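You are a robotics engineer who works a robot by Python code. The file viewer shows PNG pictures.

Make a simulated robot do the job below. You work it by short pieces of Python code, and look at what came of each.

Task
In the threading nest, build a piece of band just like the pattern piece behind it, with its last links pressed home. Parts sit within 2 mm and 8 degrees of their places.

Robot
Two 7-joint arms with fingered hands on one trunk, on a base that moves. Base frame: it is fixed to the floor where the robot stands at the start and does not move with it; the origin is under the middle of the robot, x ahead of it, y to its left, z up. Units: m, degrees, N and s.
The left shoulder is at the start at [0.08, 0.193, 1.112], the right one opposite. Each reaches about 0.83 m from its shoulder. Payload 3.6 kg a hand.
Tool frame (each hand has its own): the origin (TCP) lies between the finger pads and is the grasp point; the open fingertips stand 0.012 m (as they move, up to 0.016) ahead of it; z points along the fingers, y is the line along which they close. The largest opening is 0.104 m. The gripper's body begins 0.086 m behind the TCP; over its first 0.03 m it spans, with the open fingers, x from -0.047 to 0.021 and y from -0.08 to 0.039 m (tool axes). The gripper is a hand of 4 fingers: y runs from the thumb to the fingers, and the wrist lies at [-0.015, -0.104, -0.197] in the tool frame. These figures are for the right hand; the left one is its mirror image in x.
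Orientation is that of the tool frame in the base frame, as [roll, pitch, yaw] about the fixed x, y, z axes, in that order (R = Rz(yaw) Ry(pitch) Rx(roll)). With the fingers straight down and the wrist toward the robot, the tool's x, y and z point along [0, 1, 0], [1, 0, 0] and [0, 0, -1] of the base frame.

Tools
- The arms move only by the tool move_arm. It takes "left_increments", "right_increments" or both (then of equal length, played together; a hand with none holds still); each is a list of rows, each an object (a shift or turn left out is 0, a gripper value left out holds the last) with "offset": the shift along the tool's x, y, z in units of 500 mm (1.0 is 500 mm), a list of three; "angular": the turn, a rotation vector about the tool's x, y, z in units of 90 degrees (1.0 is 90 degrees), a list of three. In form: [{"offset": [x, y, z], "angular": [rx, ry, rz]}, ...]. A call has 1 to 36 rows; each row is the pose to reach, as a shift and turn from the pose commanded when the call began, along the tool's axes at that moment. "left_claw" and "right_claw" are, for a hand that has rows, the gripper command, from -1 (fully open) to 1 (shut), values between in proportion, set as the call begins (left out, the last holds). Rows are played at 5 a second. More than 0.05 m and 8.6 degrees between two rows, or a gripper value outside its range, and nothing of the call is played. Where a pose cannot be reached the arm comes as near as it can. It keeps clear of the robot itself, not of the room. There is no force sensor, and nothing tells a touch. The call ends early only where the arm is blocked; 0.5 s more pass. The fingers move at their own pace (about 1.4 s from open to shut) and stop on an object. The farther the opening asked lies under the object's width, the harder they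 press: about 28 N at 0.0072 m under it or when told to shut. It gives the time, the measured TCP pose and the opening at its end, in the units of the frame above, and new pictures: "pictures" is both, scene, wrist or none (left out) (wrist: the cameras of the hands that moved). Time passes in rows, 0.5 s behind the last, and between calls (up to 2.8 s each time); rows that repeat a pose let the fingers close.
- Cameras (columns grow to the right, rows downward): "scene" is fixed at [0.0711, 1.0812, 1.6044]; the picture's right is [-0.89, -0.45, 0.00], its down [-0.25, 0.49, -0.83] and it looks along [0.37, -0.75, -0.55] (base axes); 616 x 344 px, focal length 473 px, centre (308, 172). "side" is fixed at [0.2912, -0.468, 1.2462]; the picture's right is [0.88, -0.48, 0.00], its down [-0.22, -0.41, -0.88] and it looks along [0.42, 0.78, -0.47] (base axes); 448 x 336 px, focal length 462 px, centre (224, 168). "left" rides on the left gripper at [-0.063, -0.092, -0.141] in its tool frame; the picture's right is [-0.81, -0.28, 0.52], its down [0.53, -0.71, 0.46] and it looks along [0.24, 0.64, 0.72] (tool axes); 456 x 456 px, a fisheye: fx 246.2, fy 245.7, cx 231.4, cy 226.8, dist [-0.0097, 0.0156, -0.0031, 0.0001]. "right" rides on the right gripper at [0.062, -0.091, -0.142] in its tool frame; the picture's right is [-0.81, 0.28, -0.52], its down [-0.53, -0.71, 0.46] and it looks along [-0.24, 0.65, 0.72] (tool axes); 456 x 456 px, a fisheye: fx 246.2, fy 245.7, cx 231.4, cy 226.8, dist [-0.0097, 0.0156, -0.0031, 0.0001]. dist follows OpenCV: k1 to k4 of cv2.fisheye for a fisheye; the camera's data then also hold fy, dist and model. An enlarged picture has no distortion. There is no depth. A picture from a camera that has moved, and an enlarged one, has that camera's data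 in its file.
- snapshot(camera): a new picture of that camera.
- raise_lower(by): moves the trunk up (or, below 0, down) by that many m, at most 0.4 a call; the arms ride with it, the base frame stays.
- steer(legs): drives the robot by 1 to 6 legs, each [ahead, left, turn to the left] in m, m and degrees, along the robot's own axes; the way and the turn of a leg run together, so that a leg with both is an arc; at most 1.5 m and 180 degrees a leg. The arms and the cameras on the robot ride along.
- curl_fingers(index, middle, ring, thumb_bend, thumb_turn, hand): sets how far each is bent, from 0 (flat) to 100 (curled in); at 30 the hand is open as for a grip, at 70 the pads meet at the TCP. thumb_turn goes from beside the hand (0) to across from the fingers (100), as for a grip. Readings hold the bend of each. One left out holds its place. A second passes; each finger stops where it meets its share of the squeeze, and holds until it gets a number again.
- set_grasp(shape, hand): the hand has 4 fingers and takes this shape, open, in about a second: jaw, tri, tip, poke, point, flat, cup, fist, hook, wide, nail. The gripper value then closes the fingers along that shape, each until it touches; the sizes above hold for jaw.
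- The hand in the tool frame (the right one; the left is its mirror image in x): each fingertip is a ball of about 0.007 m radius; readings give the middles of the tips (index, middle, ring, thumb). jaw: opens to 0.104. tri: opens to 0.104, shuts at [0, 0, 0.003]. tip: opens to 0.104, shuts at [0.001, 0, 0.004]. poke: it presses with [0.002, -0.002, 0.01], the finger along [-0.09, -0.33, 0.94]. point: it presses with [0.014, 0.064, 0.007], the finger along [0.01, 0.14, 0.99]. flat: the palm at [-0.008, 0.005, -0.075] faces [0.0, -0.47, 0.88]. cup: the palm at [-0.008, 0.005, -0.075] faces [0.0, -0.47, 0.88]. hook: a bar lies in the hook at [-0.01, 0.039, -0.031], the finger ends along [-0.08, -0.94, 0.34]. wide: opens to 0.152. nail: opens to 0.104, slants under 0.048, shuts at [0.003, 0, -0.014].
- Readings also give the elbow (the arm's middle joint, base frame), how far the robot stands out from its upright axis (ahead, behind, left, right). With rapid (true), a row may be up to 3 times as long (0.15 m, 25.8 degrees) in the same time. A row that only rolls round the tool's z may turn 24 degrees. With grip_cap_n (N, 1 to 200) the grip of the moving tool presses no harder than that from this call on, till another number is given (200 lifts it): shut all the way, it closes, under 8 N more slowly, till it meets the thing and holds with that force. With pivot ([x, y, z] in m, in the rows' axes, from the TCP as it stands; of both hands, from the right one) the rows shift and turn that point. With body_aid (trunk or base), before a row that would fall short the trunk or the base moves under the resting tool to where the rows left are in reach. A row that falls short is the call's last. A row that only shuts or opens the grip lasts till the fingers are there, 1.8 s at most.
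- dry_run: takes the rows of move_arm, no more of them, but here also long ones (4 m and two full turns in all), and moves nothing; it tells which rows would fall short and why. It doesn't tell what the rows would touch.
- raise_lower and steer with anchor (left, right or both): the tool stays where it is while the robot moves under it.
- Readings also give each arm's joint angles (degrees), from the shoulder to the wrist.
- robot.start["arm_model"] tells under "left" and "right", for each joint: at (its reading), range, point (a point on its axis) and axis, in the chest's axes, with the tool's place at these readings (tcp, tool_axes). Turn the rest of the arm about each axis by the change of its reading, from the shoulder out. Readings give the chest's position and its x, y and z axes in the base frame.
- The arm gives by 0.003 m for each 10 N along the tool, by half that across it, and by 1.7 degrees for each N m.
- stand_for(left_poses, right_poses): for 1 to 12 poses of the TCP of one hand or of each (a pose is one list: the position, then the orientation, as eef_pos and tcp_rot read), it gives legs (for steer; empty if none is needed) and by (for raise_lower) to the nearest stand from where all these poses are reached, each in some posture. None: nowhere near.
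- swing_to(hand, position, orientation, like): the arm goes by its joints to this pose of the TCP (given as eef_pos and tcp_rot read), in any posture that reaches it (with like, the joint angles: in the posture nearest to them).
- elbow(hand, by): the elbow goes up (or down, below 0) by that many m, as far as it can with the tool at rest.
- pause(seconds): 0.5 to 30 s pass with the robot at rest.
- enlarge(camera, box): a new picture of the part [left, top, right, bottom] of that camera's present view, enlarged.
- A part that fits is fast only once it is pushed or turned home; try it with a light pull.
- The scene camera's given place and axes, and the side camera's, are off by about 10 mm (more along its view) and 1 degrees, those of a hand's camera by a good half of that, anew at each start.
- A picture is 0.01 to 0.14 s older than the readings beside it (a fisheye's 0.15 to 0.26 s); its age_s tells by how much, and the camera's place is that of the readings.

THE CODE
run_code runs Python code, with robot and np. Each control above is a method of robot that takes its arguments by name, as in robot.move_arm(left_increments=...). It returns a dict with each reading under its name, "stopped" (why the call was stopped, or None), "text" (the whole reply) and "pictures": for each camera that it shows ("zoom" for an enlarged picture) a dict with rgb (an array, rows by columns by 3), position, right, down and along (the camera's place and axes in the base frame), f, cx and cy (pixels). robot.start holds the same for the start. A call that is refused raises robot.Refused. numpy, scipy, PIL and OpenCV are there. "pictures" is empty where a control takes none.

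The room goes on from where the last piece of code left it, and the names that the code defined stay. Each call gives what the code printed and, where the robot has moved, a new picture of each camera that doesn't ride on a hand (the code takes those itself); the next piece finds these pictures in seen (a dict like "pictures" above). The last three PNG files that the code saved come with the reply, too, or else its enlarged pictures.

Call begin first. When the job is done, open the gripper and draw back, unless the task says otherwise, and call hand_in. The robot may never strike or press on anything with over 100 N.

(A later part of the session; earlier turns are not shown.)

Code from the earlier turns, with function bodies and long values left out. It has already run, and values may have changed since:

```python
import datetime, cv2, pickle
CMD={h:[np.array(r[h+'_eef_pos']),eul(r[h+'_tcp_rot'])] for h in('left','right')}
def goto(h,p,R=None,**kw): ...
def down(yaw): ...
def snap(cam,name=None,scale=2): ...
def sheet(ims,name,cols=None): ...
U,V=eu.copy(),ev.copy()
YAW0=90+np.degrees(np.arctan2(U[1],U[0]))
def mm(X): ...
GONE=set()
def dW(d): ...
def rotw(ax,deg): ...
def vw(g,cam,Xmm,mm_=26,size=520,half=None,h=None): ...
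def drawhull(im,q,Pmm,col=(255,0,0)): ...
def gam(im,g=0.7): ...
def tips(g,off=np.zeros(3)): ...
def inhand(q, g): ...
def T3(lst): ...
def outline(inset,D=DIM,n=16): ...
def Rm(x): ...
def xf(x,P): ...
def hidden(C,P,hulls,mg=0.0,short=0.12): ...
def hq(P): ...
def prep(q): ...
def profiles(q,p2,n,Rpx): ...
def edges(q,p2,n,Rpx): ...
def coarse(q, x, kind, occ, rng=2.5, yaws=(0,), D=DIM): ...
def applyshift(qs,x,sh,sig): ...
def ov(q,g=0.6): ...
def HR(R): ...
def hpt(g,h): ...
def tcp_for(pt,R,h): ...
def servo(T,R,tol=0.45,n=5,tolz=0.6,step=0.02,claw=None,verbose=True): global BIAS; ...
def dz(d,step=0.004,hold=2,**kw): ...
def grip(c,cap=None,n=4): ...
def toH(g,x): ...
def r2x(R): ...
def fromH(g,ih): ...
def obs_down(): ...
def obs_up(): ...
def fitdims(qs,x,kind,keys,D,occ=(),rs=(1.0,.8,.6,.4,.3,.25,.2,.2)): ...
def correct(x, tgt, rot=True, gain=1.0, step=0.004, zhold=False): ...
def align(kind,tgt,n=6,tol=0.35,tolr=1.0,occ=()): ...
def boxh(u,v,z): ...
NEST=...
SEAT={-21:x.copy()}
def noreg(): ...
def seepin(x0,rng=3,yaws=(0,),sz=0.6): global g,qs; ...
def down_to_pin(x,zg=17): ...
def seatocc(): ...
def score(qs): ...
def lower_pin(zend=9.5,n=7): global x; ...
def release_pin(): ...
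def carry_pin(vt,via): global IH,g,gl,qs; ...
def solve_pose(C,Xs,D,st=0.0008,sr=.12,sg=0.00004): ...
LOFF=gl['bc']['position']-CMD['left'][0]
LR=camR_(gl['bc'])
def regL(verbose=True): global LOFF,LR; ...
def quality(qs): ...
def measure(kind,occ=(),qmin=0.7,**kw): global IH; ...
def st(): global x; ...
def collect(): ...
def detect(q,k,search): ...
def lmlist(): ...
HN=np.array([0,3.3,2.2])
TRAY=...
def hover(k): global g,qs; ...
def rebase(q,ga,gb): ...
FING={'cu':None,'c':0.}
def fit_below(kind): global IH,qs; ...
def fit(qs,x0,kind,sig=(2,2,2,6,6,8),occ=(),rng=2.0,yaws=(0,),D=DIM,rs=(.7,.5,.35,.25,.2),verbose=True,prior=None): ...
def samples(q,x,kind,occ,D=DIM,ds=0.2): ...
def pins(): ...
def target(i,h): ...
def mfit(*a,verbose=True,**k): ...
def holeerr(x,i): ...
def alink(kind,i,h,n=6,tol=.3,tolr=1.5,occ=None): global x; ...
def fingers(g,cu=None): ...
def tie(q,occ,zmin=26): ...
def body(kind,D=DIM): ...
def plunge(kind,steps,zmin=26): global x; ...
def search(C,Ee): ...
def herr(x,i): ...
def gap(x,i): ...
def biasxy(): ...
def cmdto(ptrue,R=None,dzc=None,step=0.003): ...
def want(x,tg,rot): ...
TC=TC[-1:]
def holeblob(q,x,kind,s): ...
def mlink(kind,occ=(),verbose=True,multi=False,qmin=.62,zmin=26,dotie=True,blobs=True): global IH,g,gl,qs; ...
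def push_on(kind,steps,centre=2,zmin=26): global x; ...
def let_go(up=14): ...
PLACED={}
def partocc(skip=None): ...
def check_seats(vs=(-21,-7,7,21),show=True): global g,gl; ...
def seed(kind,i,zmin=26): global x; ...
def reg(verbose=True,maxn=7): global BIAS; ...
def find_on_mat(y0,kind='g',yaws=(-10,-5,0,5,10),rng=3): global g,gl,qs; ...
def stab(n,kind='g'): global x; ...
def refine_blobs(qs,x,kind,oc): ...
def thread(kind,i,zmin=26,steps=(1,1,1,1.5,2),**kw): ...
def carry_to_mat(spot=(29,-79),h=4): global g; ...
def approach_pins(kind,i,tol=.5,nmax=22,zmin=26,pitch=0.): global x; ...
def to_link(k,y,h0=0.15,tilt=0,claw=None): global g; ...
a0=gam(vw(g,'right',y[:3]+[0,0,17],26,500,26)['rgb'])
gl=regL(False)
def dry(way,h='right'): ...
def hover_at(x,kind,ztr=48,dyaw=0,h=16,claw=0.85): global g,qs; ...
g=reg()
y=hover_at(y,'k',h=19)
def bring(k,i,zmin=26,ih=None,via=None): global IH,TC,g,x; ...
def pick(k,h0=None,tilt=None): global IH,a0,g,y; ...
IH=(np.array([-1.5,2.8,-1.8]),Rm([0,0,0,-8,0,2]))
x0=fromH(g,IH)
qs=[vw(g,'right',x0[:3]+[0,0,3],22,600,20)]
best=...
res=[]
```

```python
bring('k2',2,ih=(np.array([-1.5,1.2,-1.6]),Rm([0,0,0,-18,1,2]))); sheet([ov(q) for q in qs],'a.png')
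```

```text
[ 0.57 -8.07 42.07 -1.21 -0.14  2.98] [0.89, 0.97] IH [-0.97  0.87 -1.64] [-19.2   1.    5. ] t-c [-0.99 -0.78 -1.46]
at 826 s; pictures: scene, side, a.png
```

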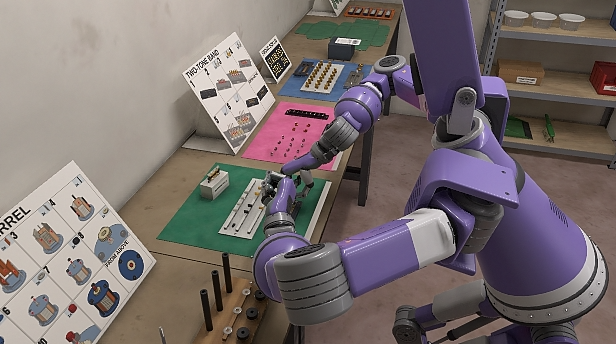

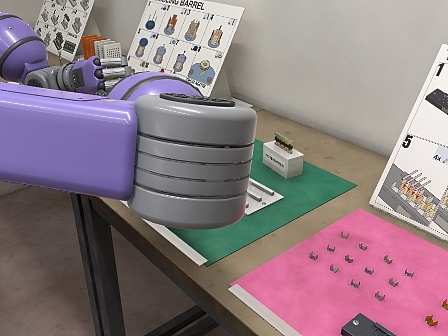

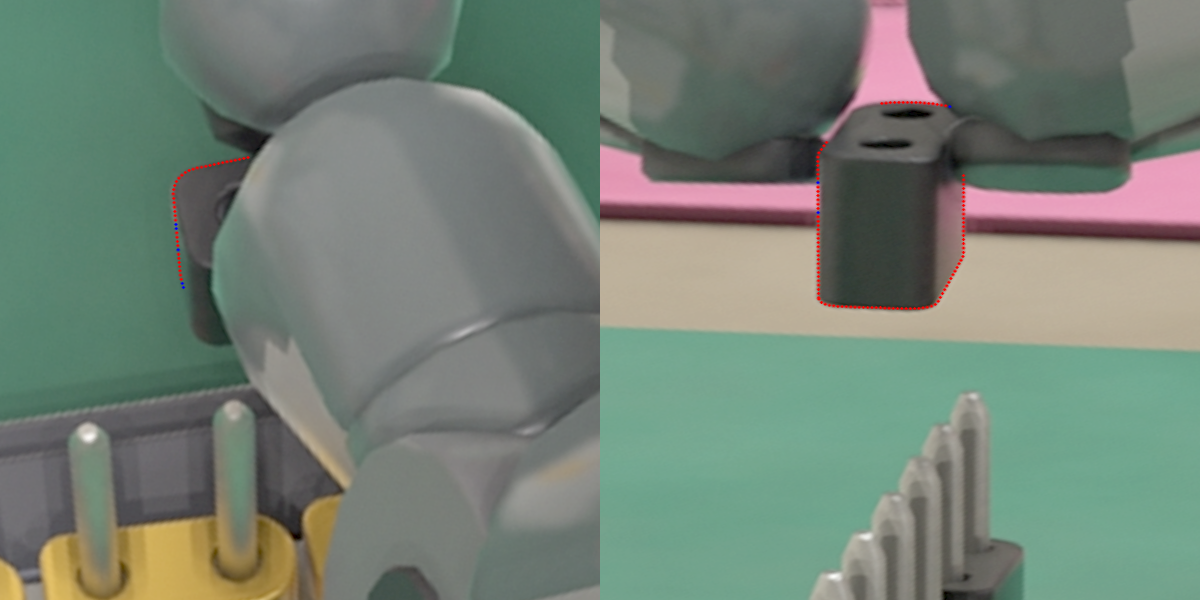

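```python
seed('k',2); ok=thread('k',2,tol=.48,nmax=16); print(ok)
```

```text
[-0.02 -7.7  39.83 -0.26  0.23  0.17] [0.84, 0.97] IH [-0.89  0.77 -1.71] [-19.3   1.    5. ] t-c [-1.24 -1.1  -1.69]
[-0.2  -6.48 38.79 -0.24 -0.23  0.26] [0.78, 0.97] IH [-0.91  0.8  -1.71] [-19.5   1.    5.2] t-c [-0.82 -0.8  -1.65]
[-0.25 -6.64 37.46  0.29 -0.03  0.08] [0.81, 1.0] IH [-0.92  0.79 -1.73] [-19.5   1.    5. ] t-c [-1.09 -0.57 -1.68]
[-0.21 -7.21 35.99  0.26  0.01  0.08] q 0.78 IH [-0.9  0.8 -1.7] [-19.   1.   5.] t-c [-1.02 -1.37 -2.16] err 0.25 gap 3.34 [  4.8   6.9 -11.7   2.5  -9.4 -14.8]
[-0.25 -7.13 34.93  0.27  0.02  0.36] q 0.78 IH [-0.9  0.8 -1.8] [-19.   1.   5.] t-c [-1.09 -0.88 -2.17] err 0.20 gap 2.28 [  4.8   6.9 -11.7   2.5  -9.4 -14.8]
[-0.24 -7.15 33.96  0.18 -1.21  0.18] q 0.72 IH [-0.9  0.8 -1.6] [-19.  -0.   5.] t-c [-1.01 -0.95 -2.26] err 0.20 gap 1.31 [  4.8   6.9 -11.7   2.5  -9.4 -14.8]
[-0.26 -7.09 33.94  0.2  -0.74  0.33] q 0.78 IH [-0.9  0.8 -1.7] [-19.   0.   5.] t-c [-1.04 -0.9  -1.23] err 0.17 gap 1.29 [  4.8   6.9 -11.7   2.5  -9.4 -14.8]
[-0.19 -7.14 32.98  0.23 -1.23  0.35] q 0.76 IH [-0.9  0.8 -1.6] [-19.  -0.   6.] t-c [-0.99 -1.01 -1.3 ] err 0.18 gap 0.33 [  4.8   6.9 -11.7   2.5  -9.4 -14.8]
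READY err 0.18 gap 0.33
[-0.17 -7.12 31.69  0.21 -0.67  0.27] [0.73, 0.92] IH [-0.94  0.85 -1.56] [-19.5   0.4   5.3] t-c [-0.94 -0.92 -1.62]
[-0.15 -7.01 30.75  0.35 -1.36  0.27] [0.93, 0.96] IH [-0.94  0.97 -1.52] [-19.3  -0.3   5.5] t-c [-1.02 -0.95 -1.65]
[-0.21 -6.91 29.57  0.4  -1.72  0.16] [1.0, 0.98] IH [-0.94  1.02 -1.55] [-19.2  -0.6   5.4] t-c [-1.09 -0.9  -1.82]
[-0.29 -6.89 28.14  0.91 -0.54  0.71] [0.95, 0.94] IH [-0.99  1.04 -1.57] [-18.8   0.6   5.7] t-c [-1.11 -0.91 -1.73]
[-0.56 -6.84 25.95  0.38 -0.29  0.61] [1.0, 0.91] IH [-1.07  1.06 -1.51] [-19.4   0.7   5.6] t-c [-1.3  -0.87 -1.98]
True
at 836 s; pictures: scene, side, a.png
```

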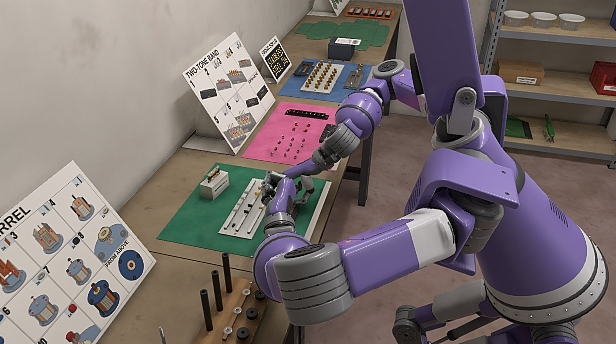

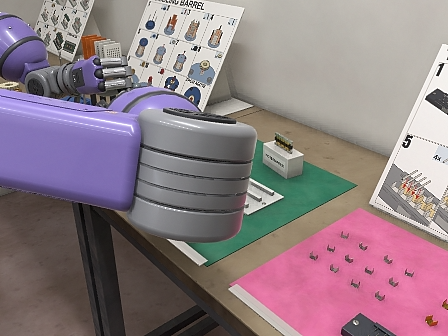

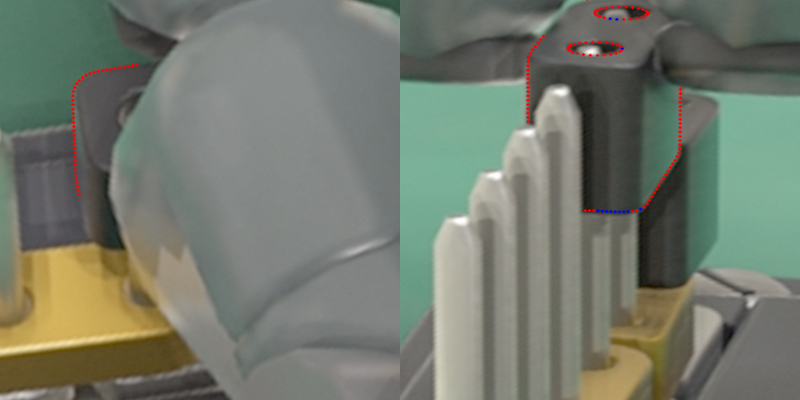

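```python
let_go(); PLACED['k2']=np.array([-.2,-7.,17.6,0,0,0])
def check_seats(vs=(-21,-7,7,21),show=True):
    global g,gl
    g=reg(False); gl=regL(False)
    for v in vs:
        x0=SEAT[v].copy(); x0[2:5]=[8.28,0,0]; c=x0[:3]+[0,0,12]; qq=[vw(g,'right',c,36,650,32),vw(gl,'left',c,36,650,20)]
        occ=NEST+fingers(g)+partocc()+[hq(xf(SEAT[w],b)) for w in SEAT if w!=v for b in body('p')]
        SEAT[v]=fit(qq,x0,'p',sig=(1,1,.1,.4,.6,3),occ=occ,rng=0,rs=(.6,.45,.35,.25,.2),prior=np.r_[x0[:2],8.28,0,0,0])
    print('spacing',np.diff(pins()[:,1]).round(2),'u',pins()[:,0].round(2),'z',pins()[:,2].round(2))
    if show: sheet([gam(vw(g,'right',(0,0,20),70,700,56,h=500)['rgb']),gam(vw(gl,'left',(0,0,22),40,500,24)['rgb'])],'b.png')
check_seats(); pick('k3')
```

```text
w 0.0054 [0.0042, 0.0102, -0.0128] [0.0024, -0.011, -0.0148] [74.0, 93.0, 95.0, 50.0, 100.0]
w 0.0079 [0.003, 0.012, -0.0129] [0.0024, -0.012, -0.0151] [74.0, 93.0, 95.0, 50.0, 100.0]
fit [ -0.23 -20.6    8.25  -0.08   0.15  -0.88] sd [0.15 0.14 0.09 0.37 0.41 0.46] ['95/99', '80/95']
fit [-0.23 -6.92  8.27 -0.07  0.11  0.16] sd [0.14 0.14 0.09 0.37 0.39 0.46] ['89/89', '73/89']
fit [-0.32  7.21  8.28 -0.04  0.17 -0.54] sd [0.1  0.09 0.08 0.27 0.31 0.47] ['140/143', '129/145']
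fit [-0.26 21.24  8.3   0.04  0.06 -0.14] sd [0.06 0.06 0.08 0.19 0.18 0.33] ['179/193', '228/248']
spacing [7.   6.67 7.   7.12 7.   7.   7.  ] u [-0.22 -0.11 -0.18 -0.2  -0.28 -0.21 -0.24 -0.22] z [32.95 32.94 32.96 32.95 32.97 32.97 32.99 32.99]
reg 13 of 13 rms 0.034 true-cmd [-0.75  0.41 -1.83]
fit [115.16  41.96  10.27  -0.     0.    89.7 ] sd [0.06 0.12 0.05 0.1  0.1  1.75] ['105/105']
quality 1.0
 servo err [-0.38 -0.51 -0.52]
 servo err [-0.57  0.4  -0.23]
 servo err [-0.52  0.39 -0.05]
 servo err [ 0.88 -0.34 -0.02]
reg 13 of 13 rms 0.045 true-cmd [-0.08  0.58 -1.3 ]
at link, err [ 0.64 -0.56 -0.55]
reg 13 of 13 rms 0.041 true-cmd [-0.41  1.06 -2.03]
at link, err [ 0.97 -1.04  0.73]
Traceback (most recent call last):
  File "code156", line 11, in <module>
    check_seats(); pick('k3')
                   ~~~~^^^^^^
  File "code151", line 7, in pick
    e=to_link(k,y,h0,tilt); assert np.hypot(*e[:2])<1.0
                                   ^^^^^^^^^^^^^^^^^^^^
AssertionError
at 851 s; pictures: scene, side, b.png
```

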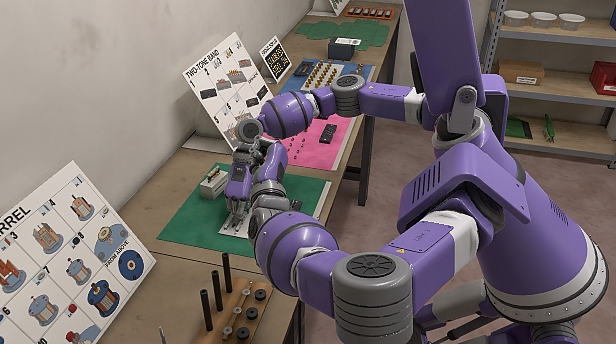

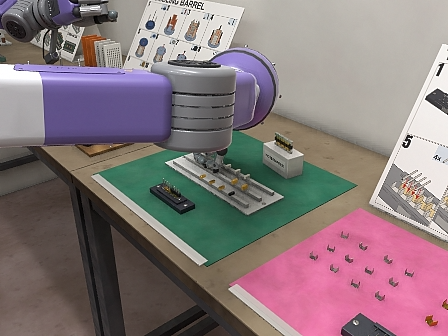

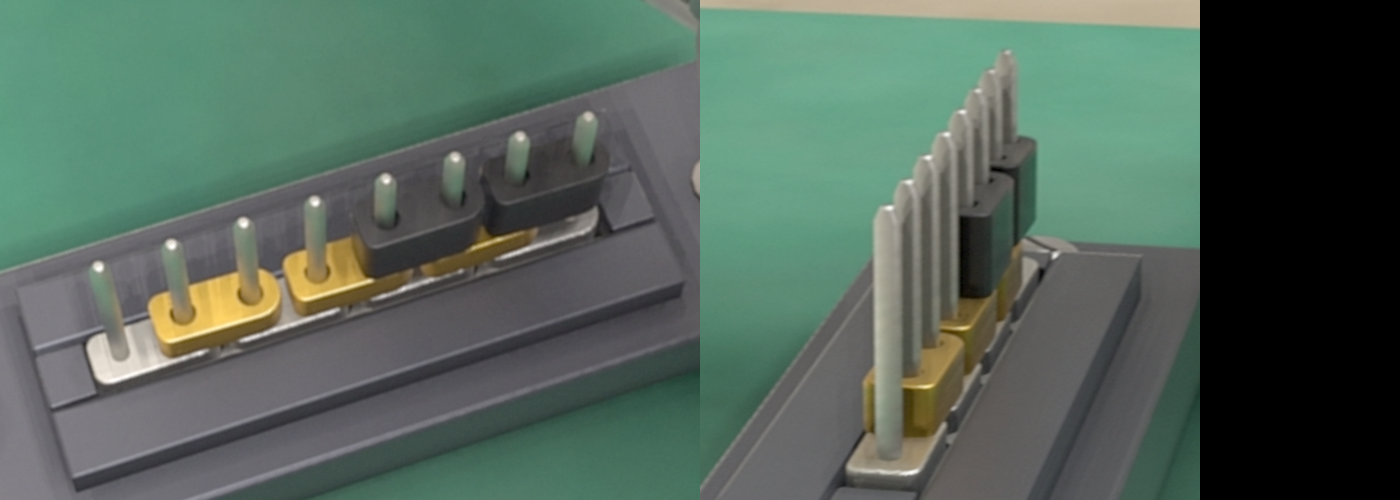

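```python
def refine_at(y,h0,tilt,off=0.25,n=4):
    global g
    R=CMD['right'][1]; T=tcp_for(y[:3]+[0,0,h0],R,HN+[0,off,0])
    for i in range(n):
        e=T-mm(g['p']); print(' at link',e.round(2))
        if np.hypot(*e[:2])<.62 and abs(e[2])<.6: break
        goto('right',CMD['right'][0]+dW(e*[.8,.8,.85*(abs(e[2])>.55)]),step=.002,hold=2); g=reg(False)
    return T-mm(g['p'])
def close_lift():
    global g,a0
    grip(1.0,2,10); dz(3,step=0.002); dz(7,step=0.003); g=reg(False); a0=gam(vw(g,'right',y[:3]+[0,0,12],26,400,26)['rgb']); sheet([a0],'a.png')
e=refine_at(y,2.8,-2.5); print(e); assert np.hypot(*e[:2])<1.0
close_lift()
```

```text
at link [ 1.22 -1.04  0.83]
 at link [-0.16 -0.4  -0.27]
[-0.1567 -0.4043 -0.2701]
w 0.0019 [0.0042, 0.0074, -0.0134] [0.0025, -0.0097, -0.015] [75.0, 95.0, 97.0, 50.0, 100.0]
at 856 s; pictures: scene, side, a.png
```

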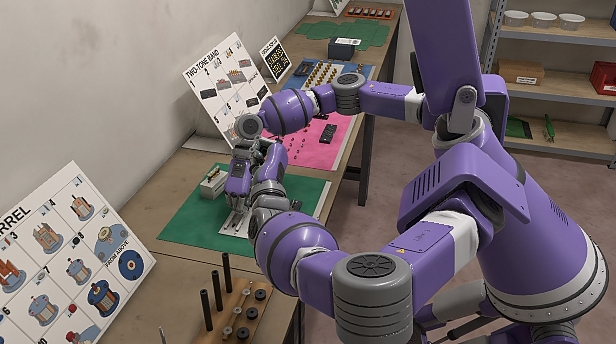

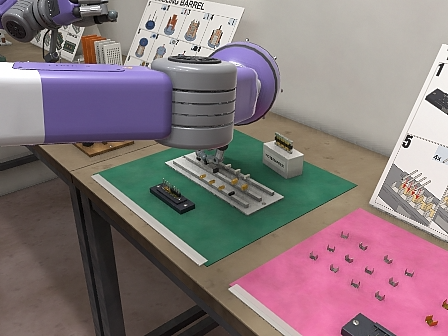

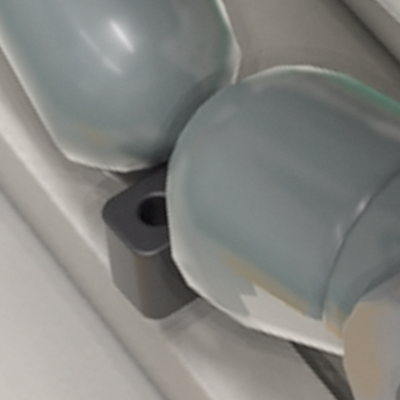

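```python
bring('k3',4,ih=(np.array([-1.2,3.,-1.6]),Rm([0,0,0,-7,1,3]))); seed('k',4); sheet([ov(q) for q in qs],'a.png')
```

```text
[-0.22  7.96 42.13 -0.    0.08  0.36] [0.86, 0.91] IH [-1.48  3.42 -1.53] [-6.8  1.3  3.8] t-c [-0.92  0.32 -1.95]
[ 0.21  6.78 40.71 -0.12  0.74 -0.43] [0.82, 0.96] IH [-1.49  3.44 -1.6 ] [-7.   1.9  4. ] t-c [-0.8   0.18 -1.64]
[-0.64  7.58 39.23 -0.05 -1.12 -0.45] [0.79, 0.94] IH [-1.42  3.41 -1.55] [-7.   0.7  4.1] t-c [-0.98  0.31 -1.78]
[-0.62  6.72 38.12 -0.    0.05 -0.36] [0.78, 0.93] IH [-1.47  3.35 -1.55] [-7.3  0.9  4.1] t-c [-1.21 -0.17 -1.54]
at 871 s; pictures: scene, side, a.png
```

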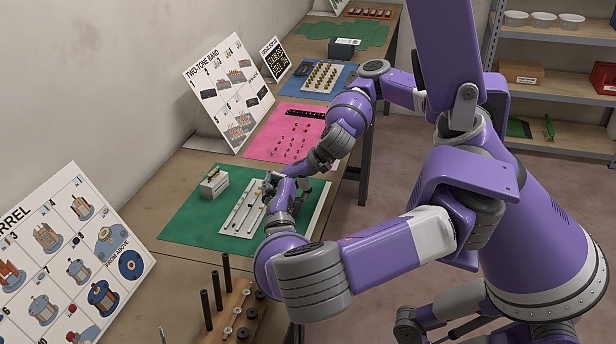

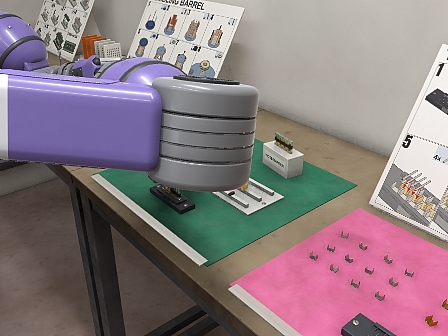

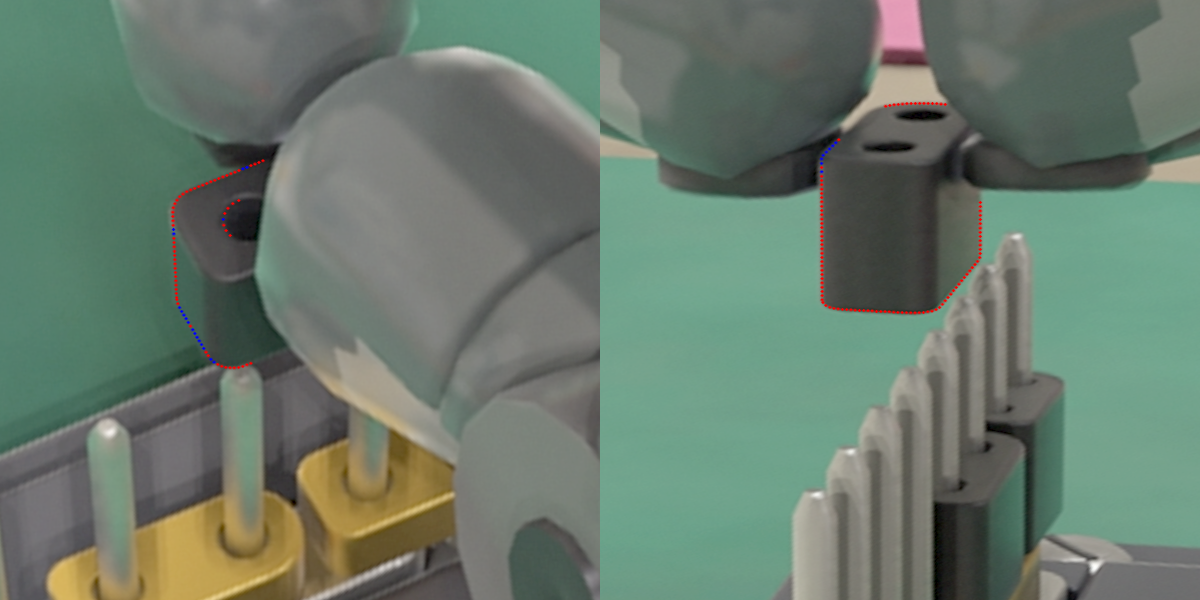

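```python
ok=thread('k',4,tol=.48,nmax=20); print(ok)
```

```text
[ 0.47  6.86 36.15 -0.15  0.17 -0.18] q 0.82 IH [-1.4  3.3 -1.6] [-7.  1.  4.] t-c [-0.32 -0.21 -1.15] err 0.81 gap 3.18 [  3.8   6.8 -13.2   2.5  -9.7 -15. ]
[ 0.4   6.97 35.74 -0.17  0.58 -0.39] q 0.80 IH [-1.4  3.3 -1.7] [-7.  1.  4.] t-c [-0.17 -0.18 -1.31] err 0.70 gap 2.76 [  3.8   6.8 -13.2   2.5  -9.7 -15. ]
[-0.56  6.65 35.93  0.21  0.17 -1.67] q 0.80 IH [-1.5  3.4 -1.5] [-7.  1.  3.] t-c [-0.68 -0.74 -1.35] err 0.69 gap 2.95 [  3.8   6.8 -13.2   2.5  -9.7 -15. ]
[ 0.07  7.89 35.72 -0.2   0.48  0.11] q 0.82 IH [-1.5  3.3 -1.6] [-7.  1.  4.] t-c [-0.56  0.29 -1.3 ] err 0.75 gap 2.75 [  3.8   6.8 -13.2   2.5  -9.7 -15. ]
[-0.46  6.55 34.93 -0.19 -0.11 -0.08] q 0.80 IH [-1.4  3.3 -1.6] [-7.  1.  4.] t-c [-1.03 -0.68 -2.18] err 0.72 gap 1.95 [  3.8   6.8 -13.2   2.5  -9.7 -15. ]
[-0.1   7.14 34.48 -0.27  0.13  0.06] q 0.81 IH [-1.4  3.3 -1.7] [-8.  1.  4.] t-c [-0.58 -0.42 -2.12] err 0.20 gap 1.50 [  3.8   6.8 -13.2   2.5  -9.7 -15. ]
[-0.3   7.35 33.9  -0.24  2.57  0.21] q 0.75 IH [-1.6  3.3 -1.8] [-8.  3.  4.] t-c [-0.77 -0.01 -1.54] err 0.16 gap 0.92 [  3.8   6.8 -13.2   2.5  -9.7 -15. ]
[-0.46  8.3  33.47 -0.37  0.27  0.29] q 0.80 IH [-1.5  3.6 -1.6] [-8.  1.  4.] t-c [-0.89  0.51 -1.48] err 1.11 gap 0.48 [  3.8   6.8 -13.2   2.5  -9.7 -15. ]
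[ 0.    7.13 34.62 -0.32  0.3  -0.69] q 0.87 IH [-1.5  3.5 -1.6] [-8.  1.  4.] t-c [-0.61  0.07 -2.01] err 0.27 gap 1.63 [  3.8   6.8 -13.2   2.5  -9.7 -15. ]
[-0.09  7.41 34.53 -0.33  0.32 -0.67] q 0.87 IH [-1.5  3.6 -1.5] [-8.  1.  4.] t-c [-0.63  0.12 -1.21] err 0.25 gap 1.55 [  3.8   6.8 -13.2   2.5  -9.7 -15. ]
[-0.13  7.39 32.44 -0.45  0.79 -0.91] q 0.90 IH [-1.5  3.5 -1.6] [-8.  2.  4.] t-c [-0.71 -0.07 -2.18] err 0.22 gap -0.56 [  3.8   6.8 -13.2   2.5  -9.7 -15. ]
READY err 0.22 gap -0.56
[-0.16  7.4  31.44 -0.24  0.75 -0.79] [0.89, 0.91] IH [-1.52  3.51 -1.63] [-7.6  1.5  4.2] t-c [-0.78 -0.11 -2.16]
[-0.14  7.45 31.47 -0.37 -0.02 -0.74] [0.88, 0.93] IH [-1.55  3.53 -1.49] [-7.6  0.8  4.3] t-c [-0.71 -0.   -1.27]
[-0.09  7.38 30.22 -0.26  0.84 -0.81] [0.89, 0.91] IH [-1.58  3.5  -1.55] [-7.6  1.7  4.2] t-c [-0.62 -0.07 -1.45]
[-0.12  7.4  28.62 -0.39  1.66 -0.93] [0.83, 0.92] IH [-1.58  3.45 -1.72] [-7.8  2.4  4. ] t-c [-0.66 -0.02 -1.38]
[-0.18  7.5  26.33  2.66  1.64 -0.51] [0.82, 0.76] IH [-1.68  3.53 -1.69] [-4.7  2.7  4.4] t-c [-0.63  0.   -1.71]
True
at 884 s; pictures: scene, side, a.png
```

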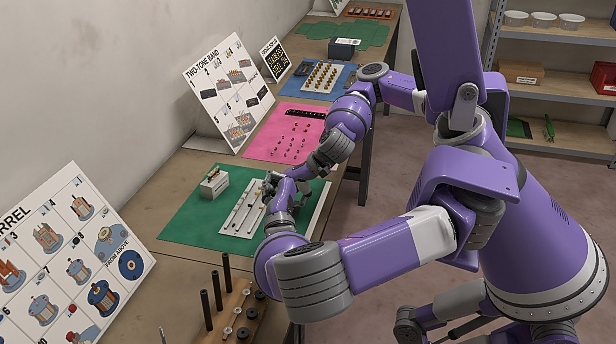

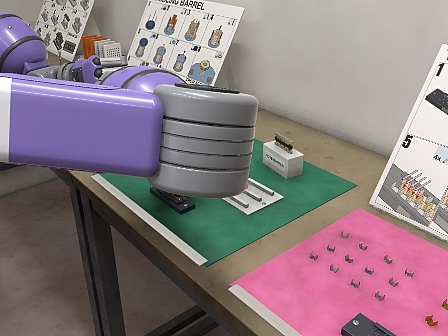

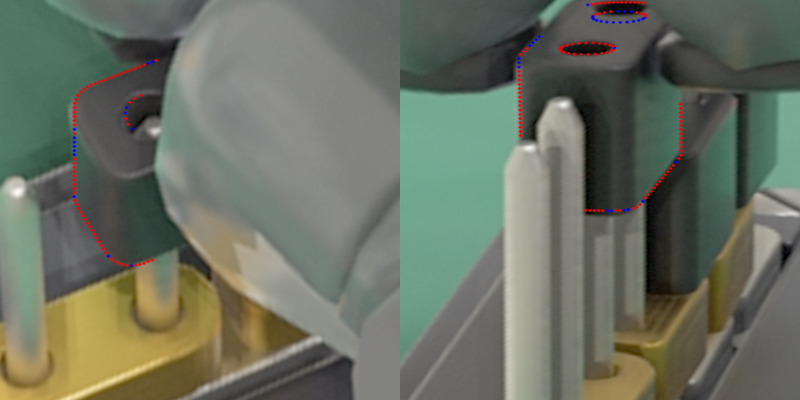

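```python
dz(-1,step=.001); let_go(); PLACED['k3']=np.array([-.2,7.2,17.6,0,0,0]); check_seats()
def pick(k,h0=None,tilt=None,off=.25):
    global g,IH,y,a0
    h0={'g':-.5,'k':2.7,'c':.6}[k[0]] if h0 is None else h0; tilt={'g':0,'k':-2.5,'c':-1}[k[0]] if tilt is None else tilt
    FING['cu']=None; y=hover(k); print('quality',quality(qs))
    assert quality(qs)>.75 and np.hypot(*(y-TRAY[k])[:2])<1.0
    y=(TRAY[k]+y)/2; R=rotw(U,tilt)@down(YAW0+y[5]); GONE.add(k)
    g=servo(tcp_for(y[:3]+[0,0,h0+4],R,HN+[0,off,0]),R,tol=.6,n=3,tolz=.8,step=0.005)
    dz(tcp_for(y[:3]+[0,0,h0],R,HN)[2]-mm(g['p'])[2],step=0.002); g=reg()
    e=refine_at(y,h0,tilt,off); assert np.hypot(*e[:2])<.9 and abs(e[2])<.8
    close_lift()
pick('k4')
```

```text
w 0.006 [0.0035, 0.01, -0.0132] [0.0025, -0.0097, -0.015] [74.0, 94.0, 95.0, 50.0, 100.0]
w 0.0081 [0.0033, 0.0108, -0.0127] [0.0021, -0.0127, -0.0149] [74.0, 93.0, 95.0, 50.0, 100.0]
fit [ -0.17 -20.76   8.09  -0.21   0.2   -0.89] sd [0.17 0.16 0.12 0.44 0.48 0.51] ['93/97', '78/90']
fit [-0.24 -6.92  8.1  -0.03  0.24  0.2 ] sd [0.18 0.14 0.17 0.37 0.51 0.49] ['86/87', '67/87']
fit [-0.32  7.17  8.27 -0.03  0.1  -0.33] sd [0.15 0.14 0.08 0.37 0.41 0.48] ['83/85', '76/92']
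fit [-0.27 21.17  8.29  0.04  0.09 -0.36] sd [0.06 0.06 0.07 0.2  0.18 0.42] ['177/192', '227/248']
spacing [7.   6.76 7.   7.09 7.   6.97 7.  ] u [-0.14 -0.03 -0.12 -0.14 -0.3  -0.26 -0.26 -0.21] z [32.79 32.76 32.79 32.78 32.96 32.96 32.97 32.98]
reg 11 of 11 rms 0.038 true-cmd [-1.18 -0.2  -2.16]
fit [115.11  13.91  10.27   0.     0.    89.57] sd [0.07 0.15 0.05 0.1  0.1  2.12] ['96/96']
quality 1.0
 servo err [-0.99  0.12 -0.88]
 servo err [0.11 0.17 0.93]
 servo err [-0.75 -0.04  0.06]
reg 11 of 11 rms 0.043 true-cmd [ 0.37  0.87 -1.38]
 at link [-0.51 -1.06 -0.47]
 at link [-0.06  0.82 -0.14]
 at link [ 0.23 -0.25 -0.07]
w 0.0023 [0.0041, 0.007, -0.0141] [0.0036, -0.0107, -0.0151] [75.0, 95.0, 97.0, 50.0, 100.0]
at 902 s; pictures: scene, side, b.png, a.png
```

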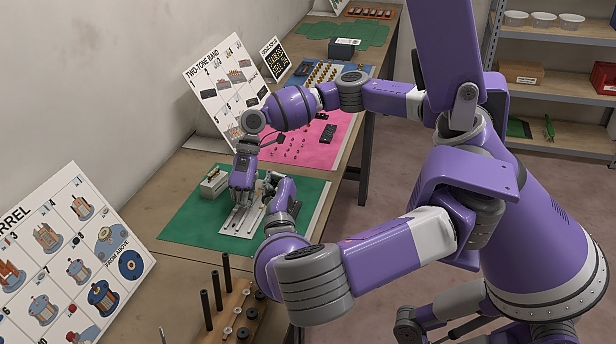

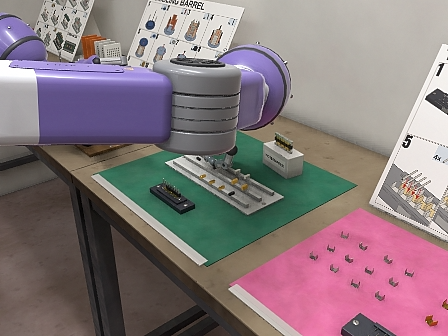

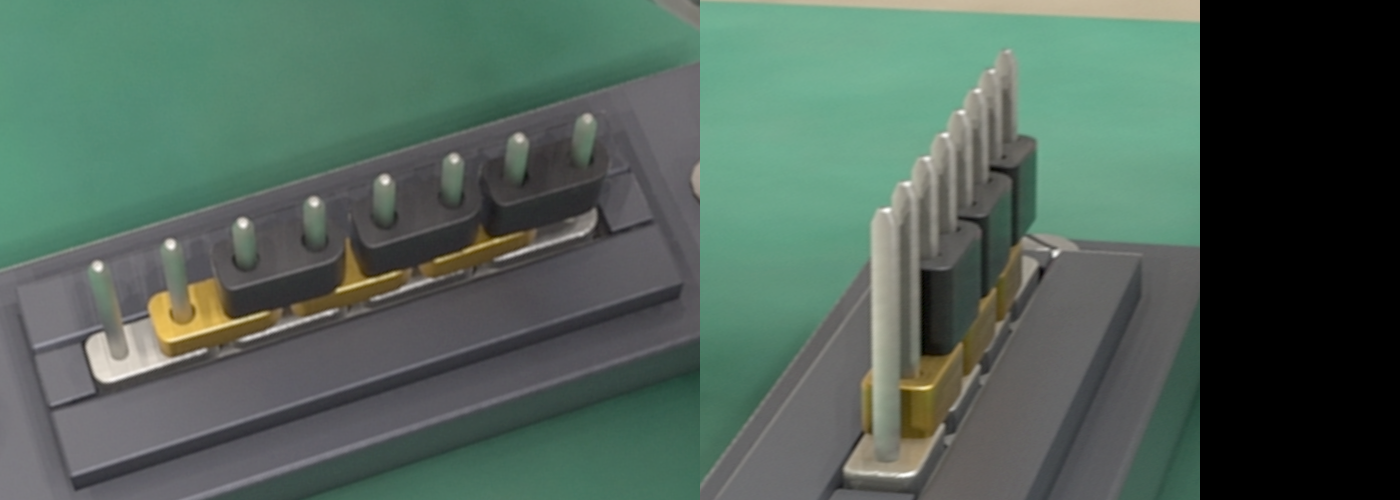

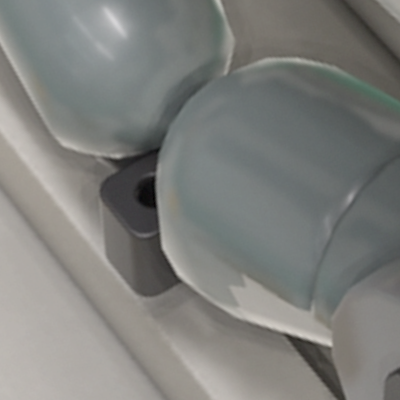

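```python
bring('k4',6,ih=(np.array([-1.2,3.,-1.6]),Rm([0,0,0,-8,1,3]))); seed('k',6); sheet([ov(q) for q in qs],'a.png')
```

```text
[ 1.14 20.6  42.89 -0.76 -3.79 -0.41] [0.81, 0.89] IH [-1.01  2.75 -1.35] [-8.4 -2.6  3.3] t-c [ 0.   -0.26 -1.29]
[ 0.12 21.4  40.42 -0.71 -1.72 -0.05] [0.96, 0.87] IH [-0.88  2.96 -1.41] [-9.1 -4.4  3.8] t-c [-0.12  0.11 -1.33]
[-0.29 21.51 38.88 -0.64  1.81  0.03] [0.92, 0.89] IH [-0.91  2.8  -1.65] [-9.7 -2.7  3.7] t-c [ 0.29  0.07 -1.35]
[-0.83 21.23 37.76 -0.47  0.13 -0.39] [0.85, 0.87] IH [-0.82  2.66 -1.77] [-10.3  -2.8   3.8] t-c [-0.61  0.17 -1.3 ]
at 915 s; pictures: scene, side, a.png
```

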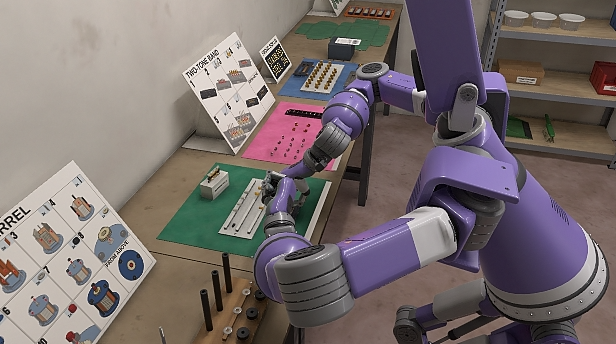

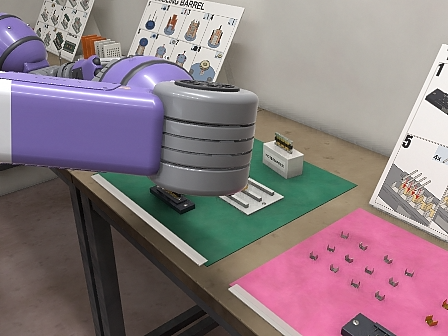

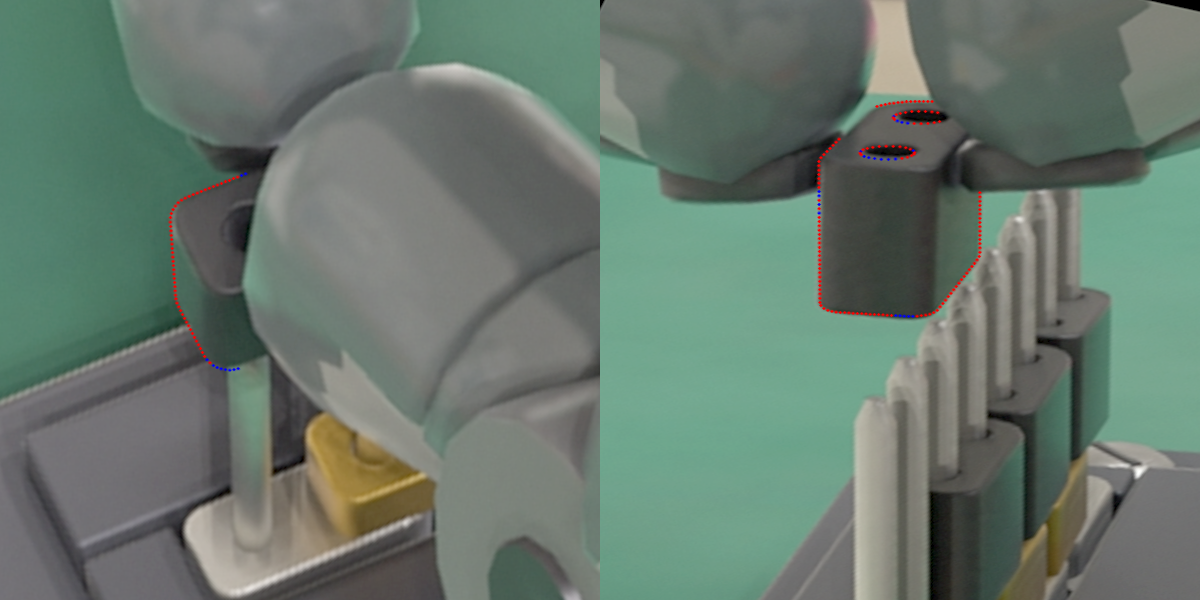

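```python
ims=[]
for bl in (False,True):
    x=mlink('k',seatocc(),blobs=bl); ims+=[ov(q)[50:450,100:500] for q in qs]
sheet(ims,'a.png')
```

```text
[-0.82 21.22 37.74 -0.51  0.01 -0.41] [0.89, 0.91] IH [-0.8   2.7  -1.77] [-10.4  -2.9   3.8] t-c [-0.62  0.13 -1.33]
[-0.82 21.23 37.74 -0.48  0.04 -0.4 ] [0.89, 0.93] IH [-0.77  2.69 -1.81] [-10.3  -2.9   3.8] t-c [-0.65  0.14 -1.28]
at 915 s; pictures: a.png
```

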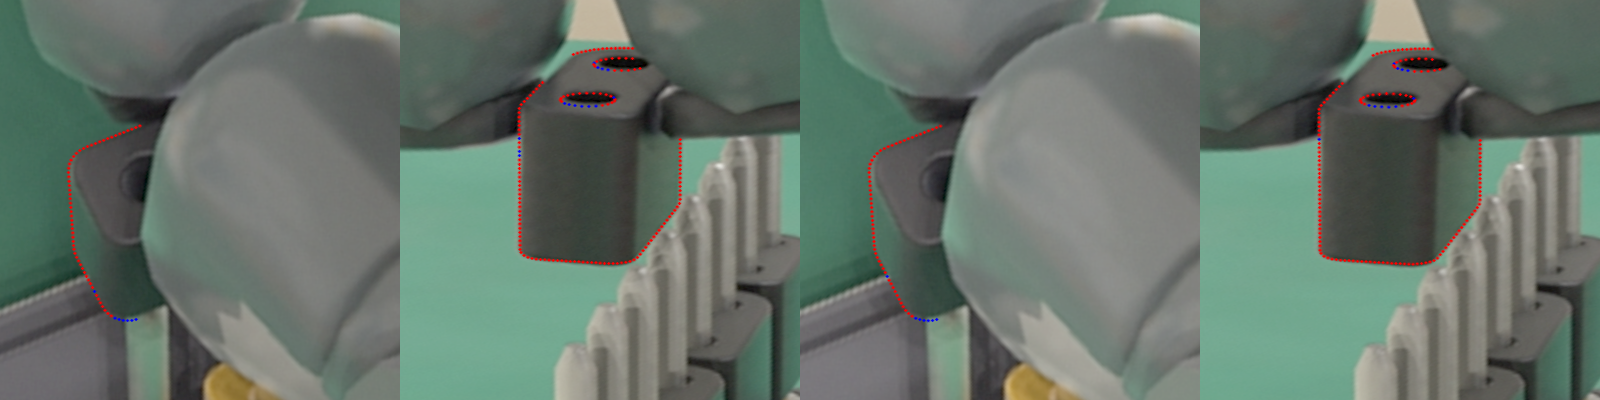

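```python
ok=thread('k',6,tol=.48,nmax=20); print(ok)
```

```text
[-1.08 21.1  35.81 -0.77 -0.6  -0.33] q 0.90 IH [-0.8  2.7 -1.6] [-11.  -3.   4.] t-c [-1.03 -0.04 -1.31] err 0.85 gap 2.79 [  4.1   7.  -14.1   2.9  -9.1 -14.5]
[-0.07 21.39 35.72 -0.75 -0.43 -0.47] q 0.90 IH [-0.8  2.7 -1.6] [-11.  -3.   4.] t-c [-0.2   0.21 -1.13] err 0.29 gap 2.70 [  4.1   7.  -14.1   2.9  -9.1 -14.5]
[-0.04 21.33 34.63 -0.66  0.04 -0.48] q 0.86 IH [-0.8  2.7 -1.8] [-10.  -3.   4.] t-c [-0.35  0.02 -1.08] err 0.27 gap 1.61 [  4.1   7.  -14.1   2.9  -9.1 -14.5]
[-0.03 21.39 33.29 -0.73  0.45 -0.72] q 0.84 IH [-0.9  2.7 -1.8] [-11.  -2.   3.] t-c [-0.28  0.01 -1.42] err 0.32 gap 0.27 [  4.1   7.  -14.1   2.9  -9.1 -14.5]
READY err 0.32 gap 0.27
[-0.08 21.39 32.23 -0.74  0.55 -0.73] [0.78, 0.84] IH [-0.98  2.76 -1.73] [-10.6  -2.3   3.4] t-c [-0.36  0.05 -1.53]
[-0.13 21.35 31.14 -1.09  0.16 -0.44] [0.84, 0.91] IH [-0.96  2.7  -1.81] [-10.9  -2.8   3.7] t-c [-0.47  0.08 -1.53]
[-0.11 21.36 30.11 -1.85 -1.43 -0.75] [0.83, 0.86] IH [-0.82  2.64 -1.83] [-11.5  -4.4   3.6] t-c [-0.58  0.16 -1.53]
[-0.1  21.26 28.61 -1.86 -0.77 -0.76] [0.9, 0.89] IH [-0.95  2.67 -1.71] [-11.6  -3.8   3.5] t-c [-0.45  0.05 -1.65]
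[-0.2  21.18 26.36 -1.83  0.02 -0.79] [0.85, 0.87] IH [-0.95  2.67 -1.66] [-11.7  -2.9   3.4] t-c [-0.54 -0.02 -1.95]
True
at 924 s; pictures: scene, side, a.png
```

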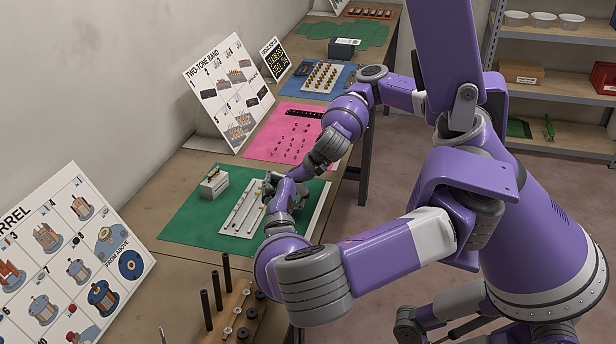

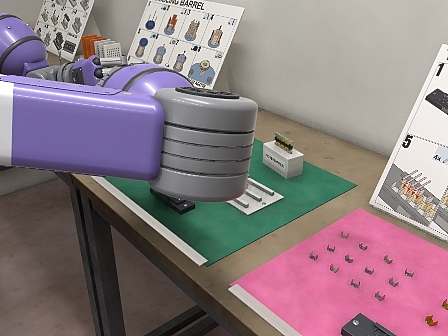

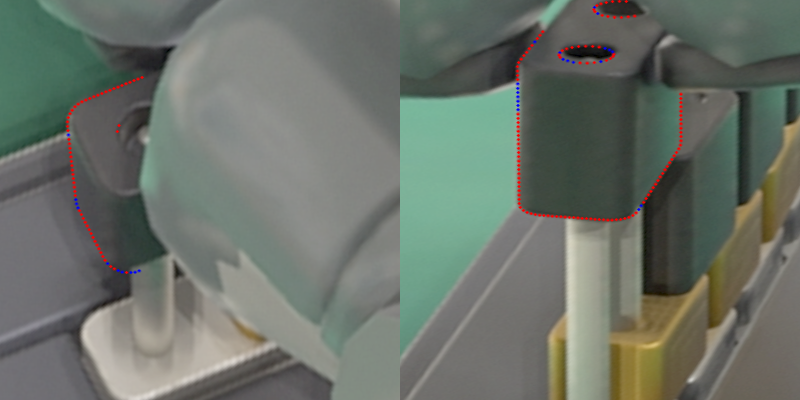

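```python
dz(-1,step=.001); let_go(); PLACED['k4']=np.array([-.2,21.2,17.6,0,0,0]); check_seats()
gl=regL()
z=robot.enlarge(camera='side',box=[262,122,312,160])['pictures']['zoom']['rgb']; z2=robot.enlarge(camera='side',box=[148,174,198,212])['pictures']['zoom']['rgb']
sheet([cv2.resize(z,None,fx=1.6,fy=1.6),cv2.resize(z2,None,fx=1.6,fy=1.6)],'a.png')
```

```text
w 0.005 [0.0039, 0.009, -0.0141] [0.0023, -0.0109, -0.0151] [75.0, 94.0, 96.0, 50.0, 100.0]
w 0.0078 [0.0025, 0.0115, -0.0145] [0.0023, -0.0109, -0.0151] [74.0, 93.0, 95.0, 50.0, 100.0]
fit [ -0.19 -20.71   8.2   -0.19   0.09  -0.92] sd [0.16 0.16 0.12 0.44 0.43 0.47] ['96/99', '77/92']
fit [-0.19 -6.95  8.23 -0.05  0.05  0.13] sd [0.15 0.14 0.12 0.38 0.41 0.49] ['88/88', '73/89']
fit [-0.28  7.11  8.26 -0.05  0.01 -0.37] sd [0.15 0.14 0.09 0.37 0.42 0.49] ['82/85', '73/91']
fit [-0.27 21.27  8.27  0.12  0.05 -0.29] sd [0.08 0.09 0.08 0.24 0.22 0.42] ['89/97', '135/155']
spacing [7.   6.7  7.   7.06 7.   7.09 7.  ] u [-0.21 -0.1  -0.16 -0.17 -0.29 -0.25 -0.27 -0.23] z [32.89 32.87 32.92 32.92 32.95 32.94 32.95 32.96]
regL 13 of 13 rms 0.061 cam [-48.66 243.43  98.58]
at 929 s; pictures: scene, side, b.png, a.png
```

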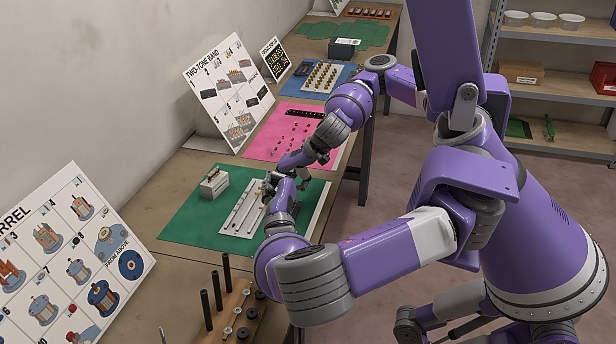

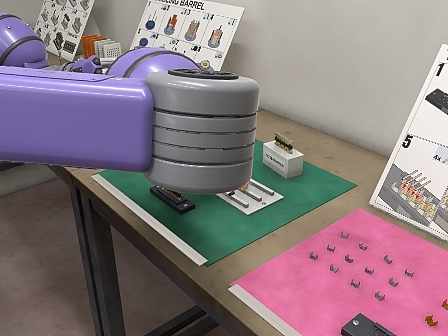

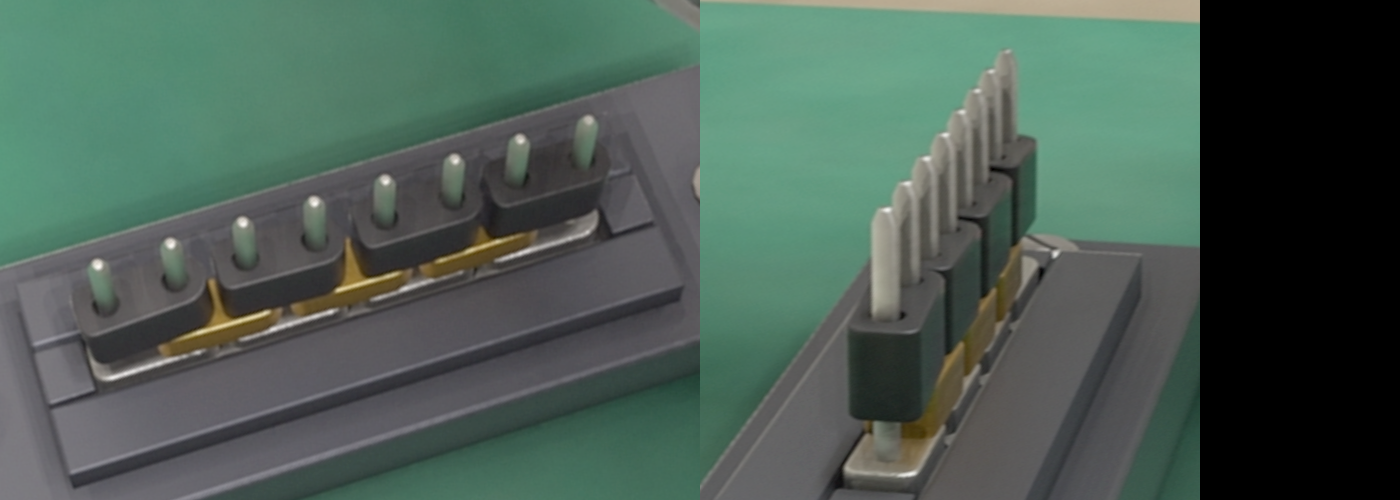

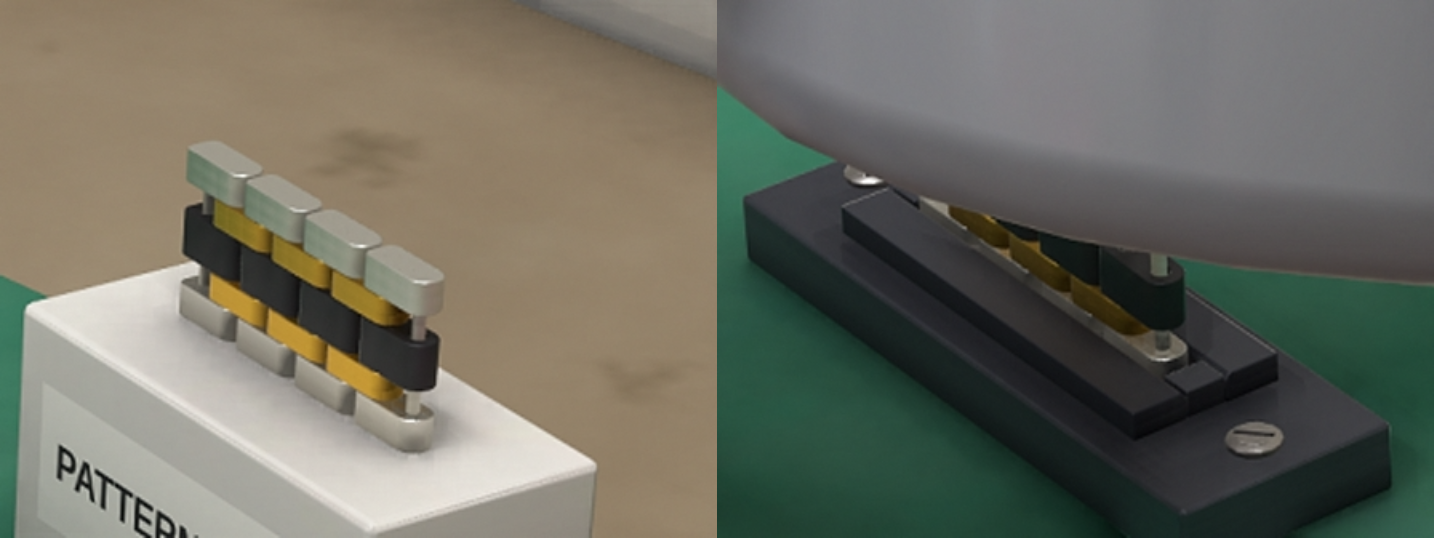

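```python
_regL0=regL
def regL(verbose=True):
    try: return _regL0(verbose)
    except Exception as e:
        print('(regL fallback)')
        b=snap('left'); bc=dict(b); bc.update(position=CMD['left'][0]+LOFF,right=LR[:,0],down=LR[:,1],along=LR[:,2]); return {'b':b,'bc':bc}
def mlink(kind,occ=(),verbose=True,multi=False,qmin=.62,zmin=26,dotie=True,blobs=True):
    global IH,g,gl,qs
    g=reg(False); gl=regL(False); x0=fromH(g,IH); c=x0[:3]+[0,1,-1]; qs=[vw(g,'right',c,28,600,26),vw(gl,'left',c,28,600,15)]; fg=fingers(g)
    top=[hq(xf(p,body(k[0])[0])) for k,p in PLACED.items() if p[2]>17]; oc=fg+list(occ)+top
    ts=[tie(q,fg+top+[hq(xf(x0,body(kind)[0]*1.08))],zmin) if dotie else (np.zeros(2),0) for q in qs]
    x=fit(qs,x0,kind,sig=(1,1,1,5,5,5),occ=oc,rng=0,rs=(.45,.35,.25,.2),verbose=False)
    if multi or quality(qs)<.7:
        s0=score(qs); x1=x; x=mfit(qs,x0,kind,oc,[0,0,2],tu=(-5,0,5),ty=(-9,0,9),rng=1.3,sig=(2,2,2,6,8,8),verbose=False)
        if score(qs)<s0: x=fit(qs,x1,kind,sig=(1,1,1,5,5,5),occ=oc,rng=0,rs=(.25,.2),verbose=False)
    if blobs and kind!='c': x=refine_blobs(qs,x,kind,oc)
    IH=toH(g,x); FING['c']=IH[0][0]; tcv=mm(g['p'])-mm(CMD['right'][0]); TC.append(tcv)
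    if verbose: print(x.round(2),[round(float(q['fit'][1].mean()),2) for q in qs],'IH',IH[0].round(2),r2x(IH[1]).round(1),'t-c',tcv.round(2),'tie',[(t[0].round(2).tolist(),t[1]) for t in ts])
    if quality(qs)<qmin: sheet([ov(q) for q in qs],'a.png'); raise RuntimeError('poor fit')
    return x
pick('g4',h0=-.35,off=.4)
```

```text
reg 10 of 10 rms 0.045 true-cmd [-0.16  0.36 -1.61]
fit [83.02 13.95 10.27 -0.    0.   90.33] sd [0.06 0.09 0.05 0.1  0.1  1.41] ['109/113']
quality 0.9646017699115044
 servo err [-0.74 -0.08 -1.15]
 servo err [-0.19  0.06  1.23]
 servo err [-0.29 -0.22  0.22]
reg 10 of 10 rms 0.047 true-cmd [ 0.27  0.35 -1.99]
 at link [ 0.02 -0.08  0.04]
w 0.0017 [0.0039, 0.0073, -0.0122] [0.0019, -0.0086, -0.0147] [75.0, 96.0, 97.0, 50.0, 100.0]
at 941 s; pictures: scene, side, a.png
```

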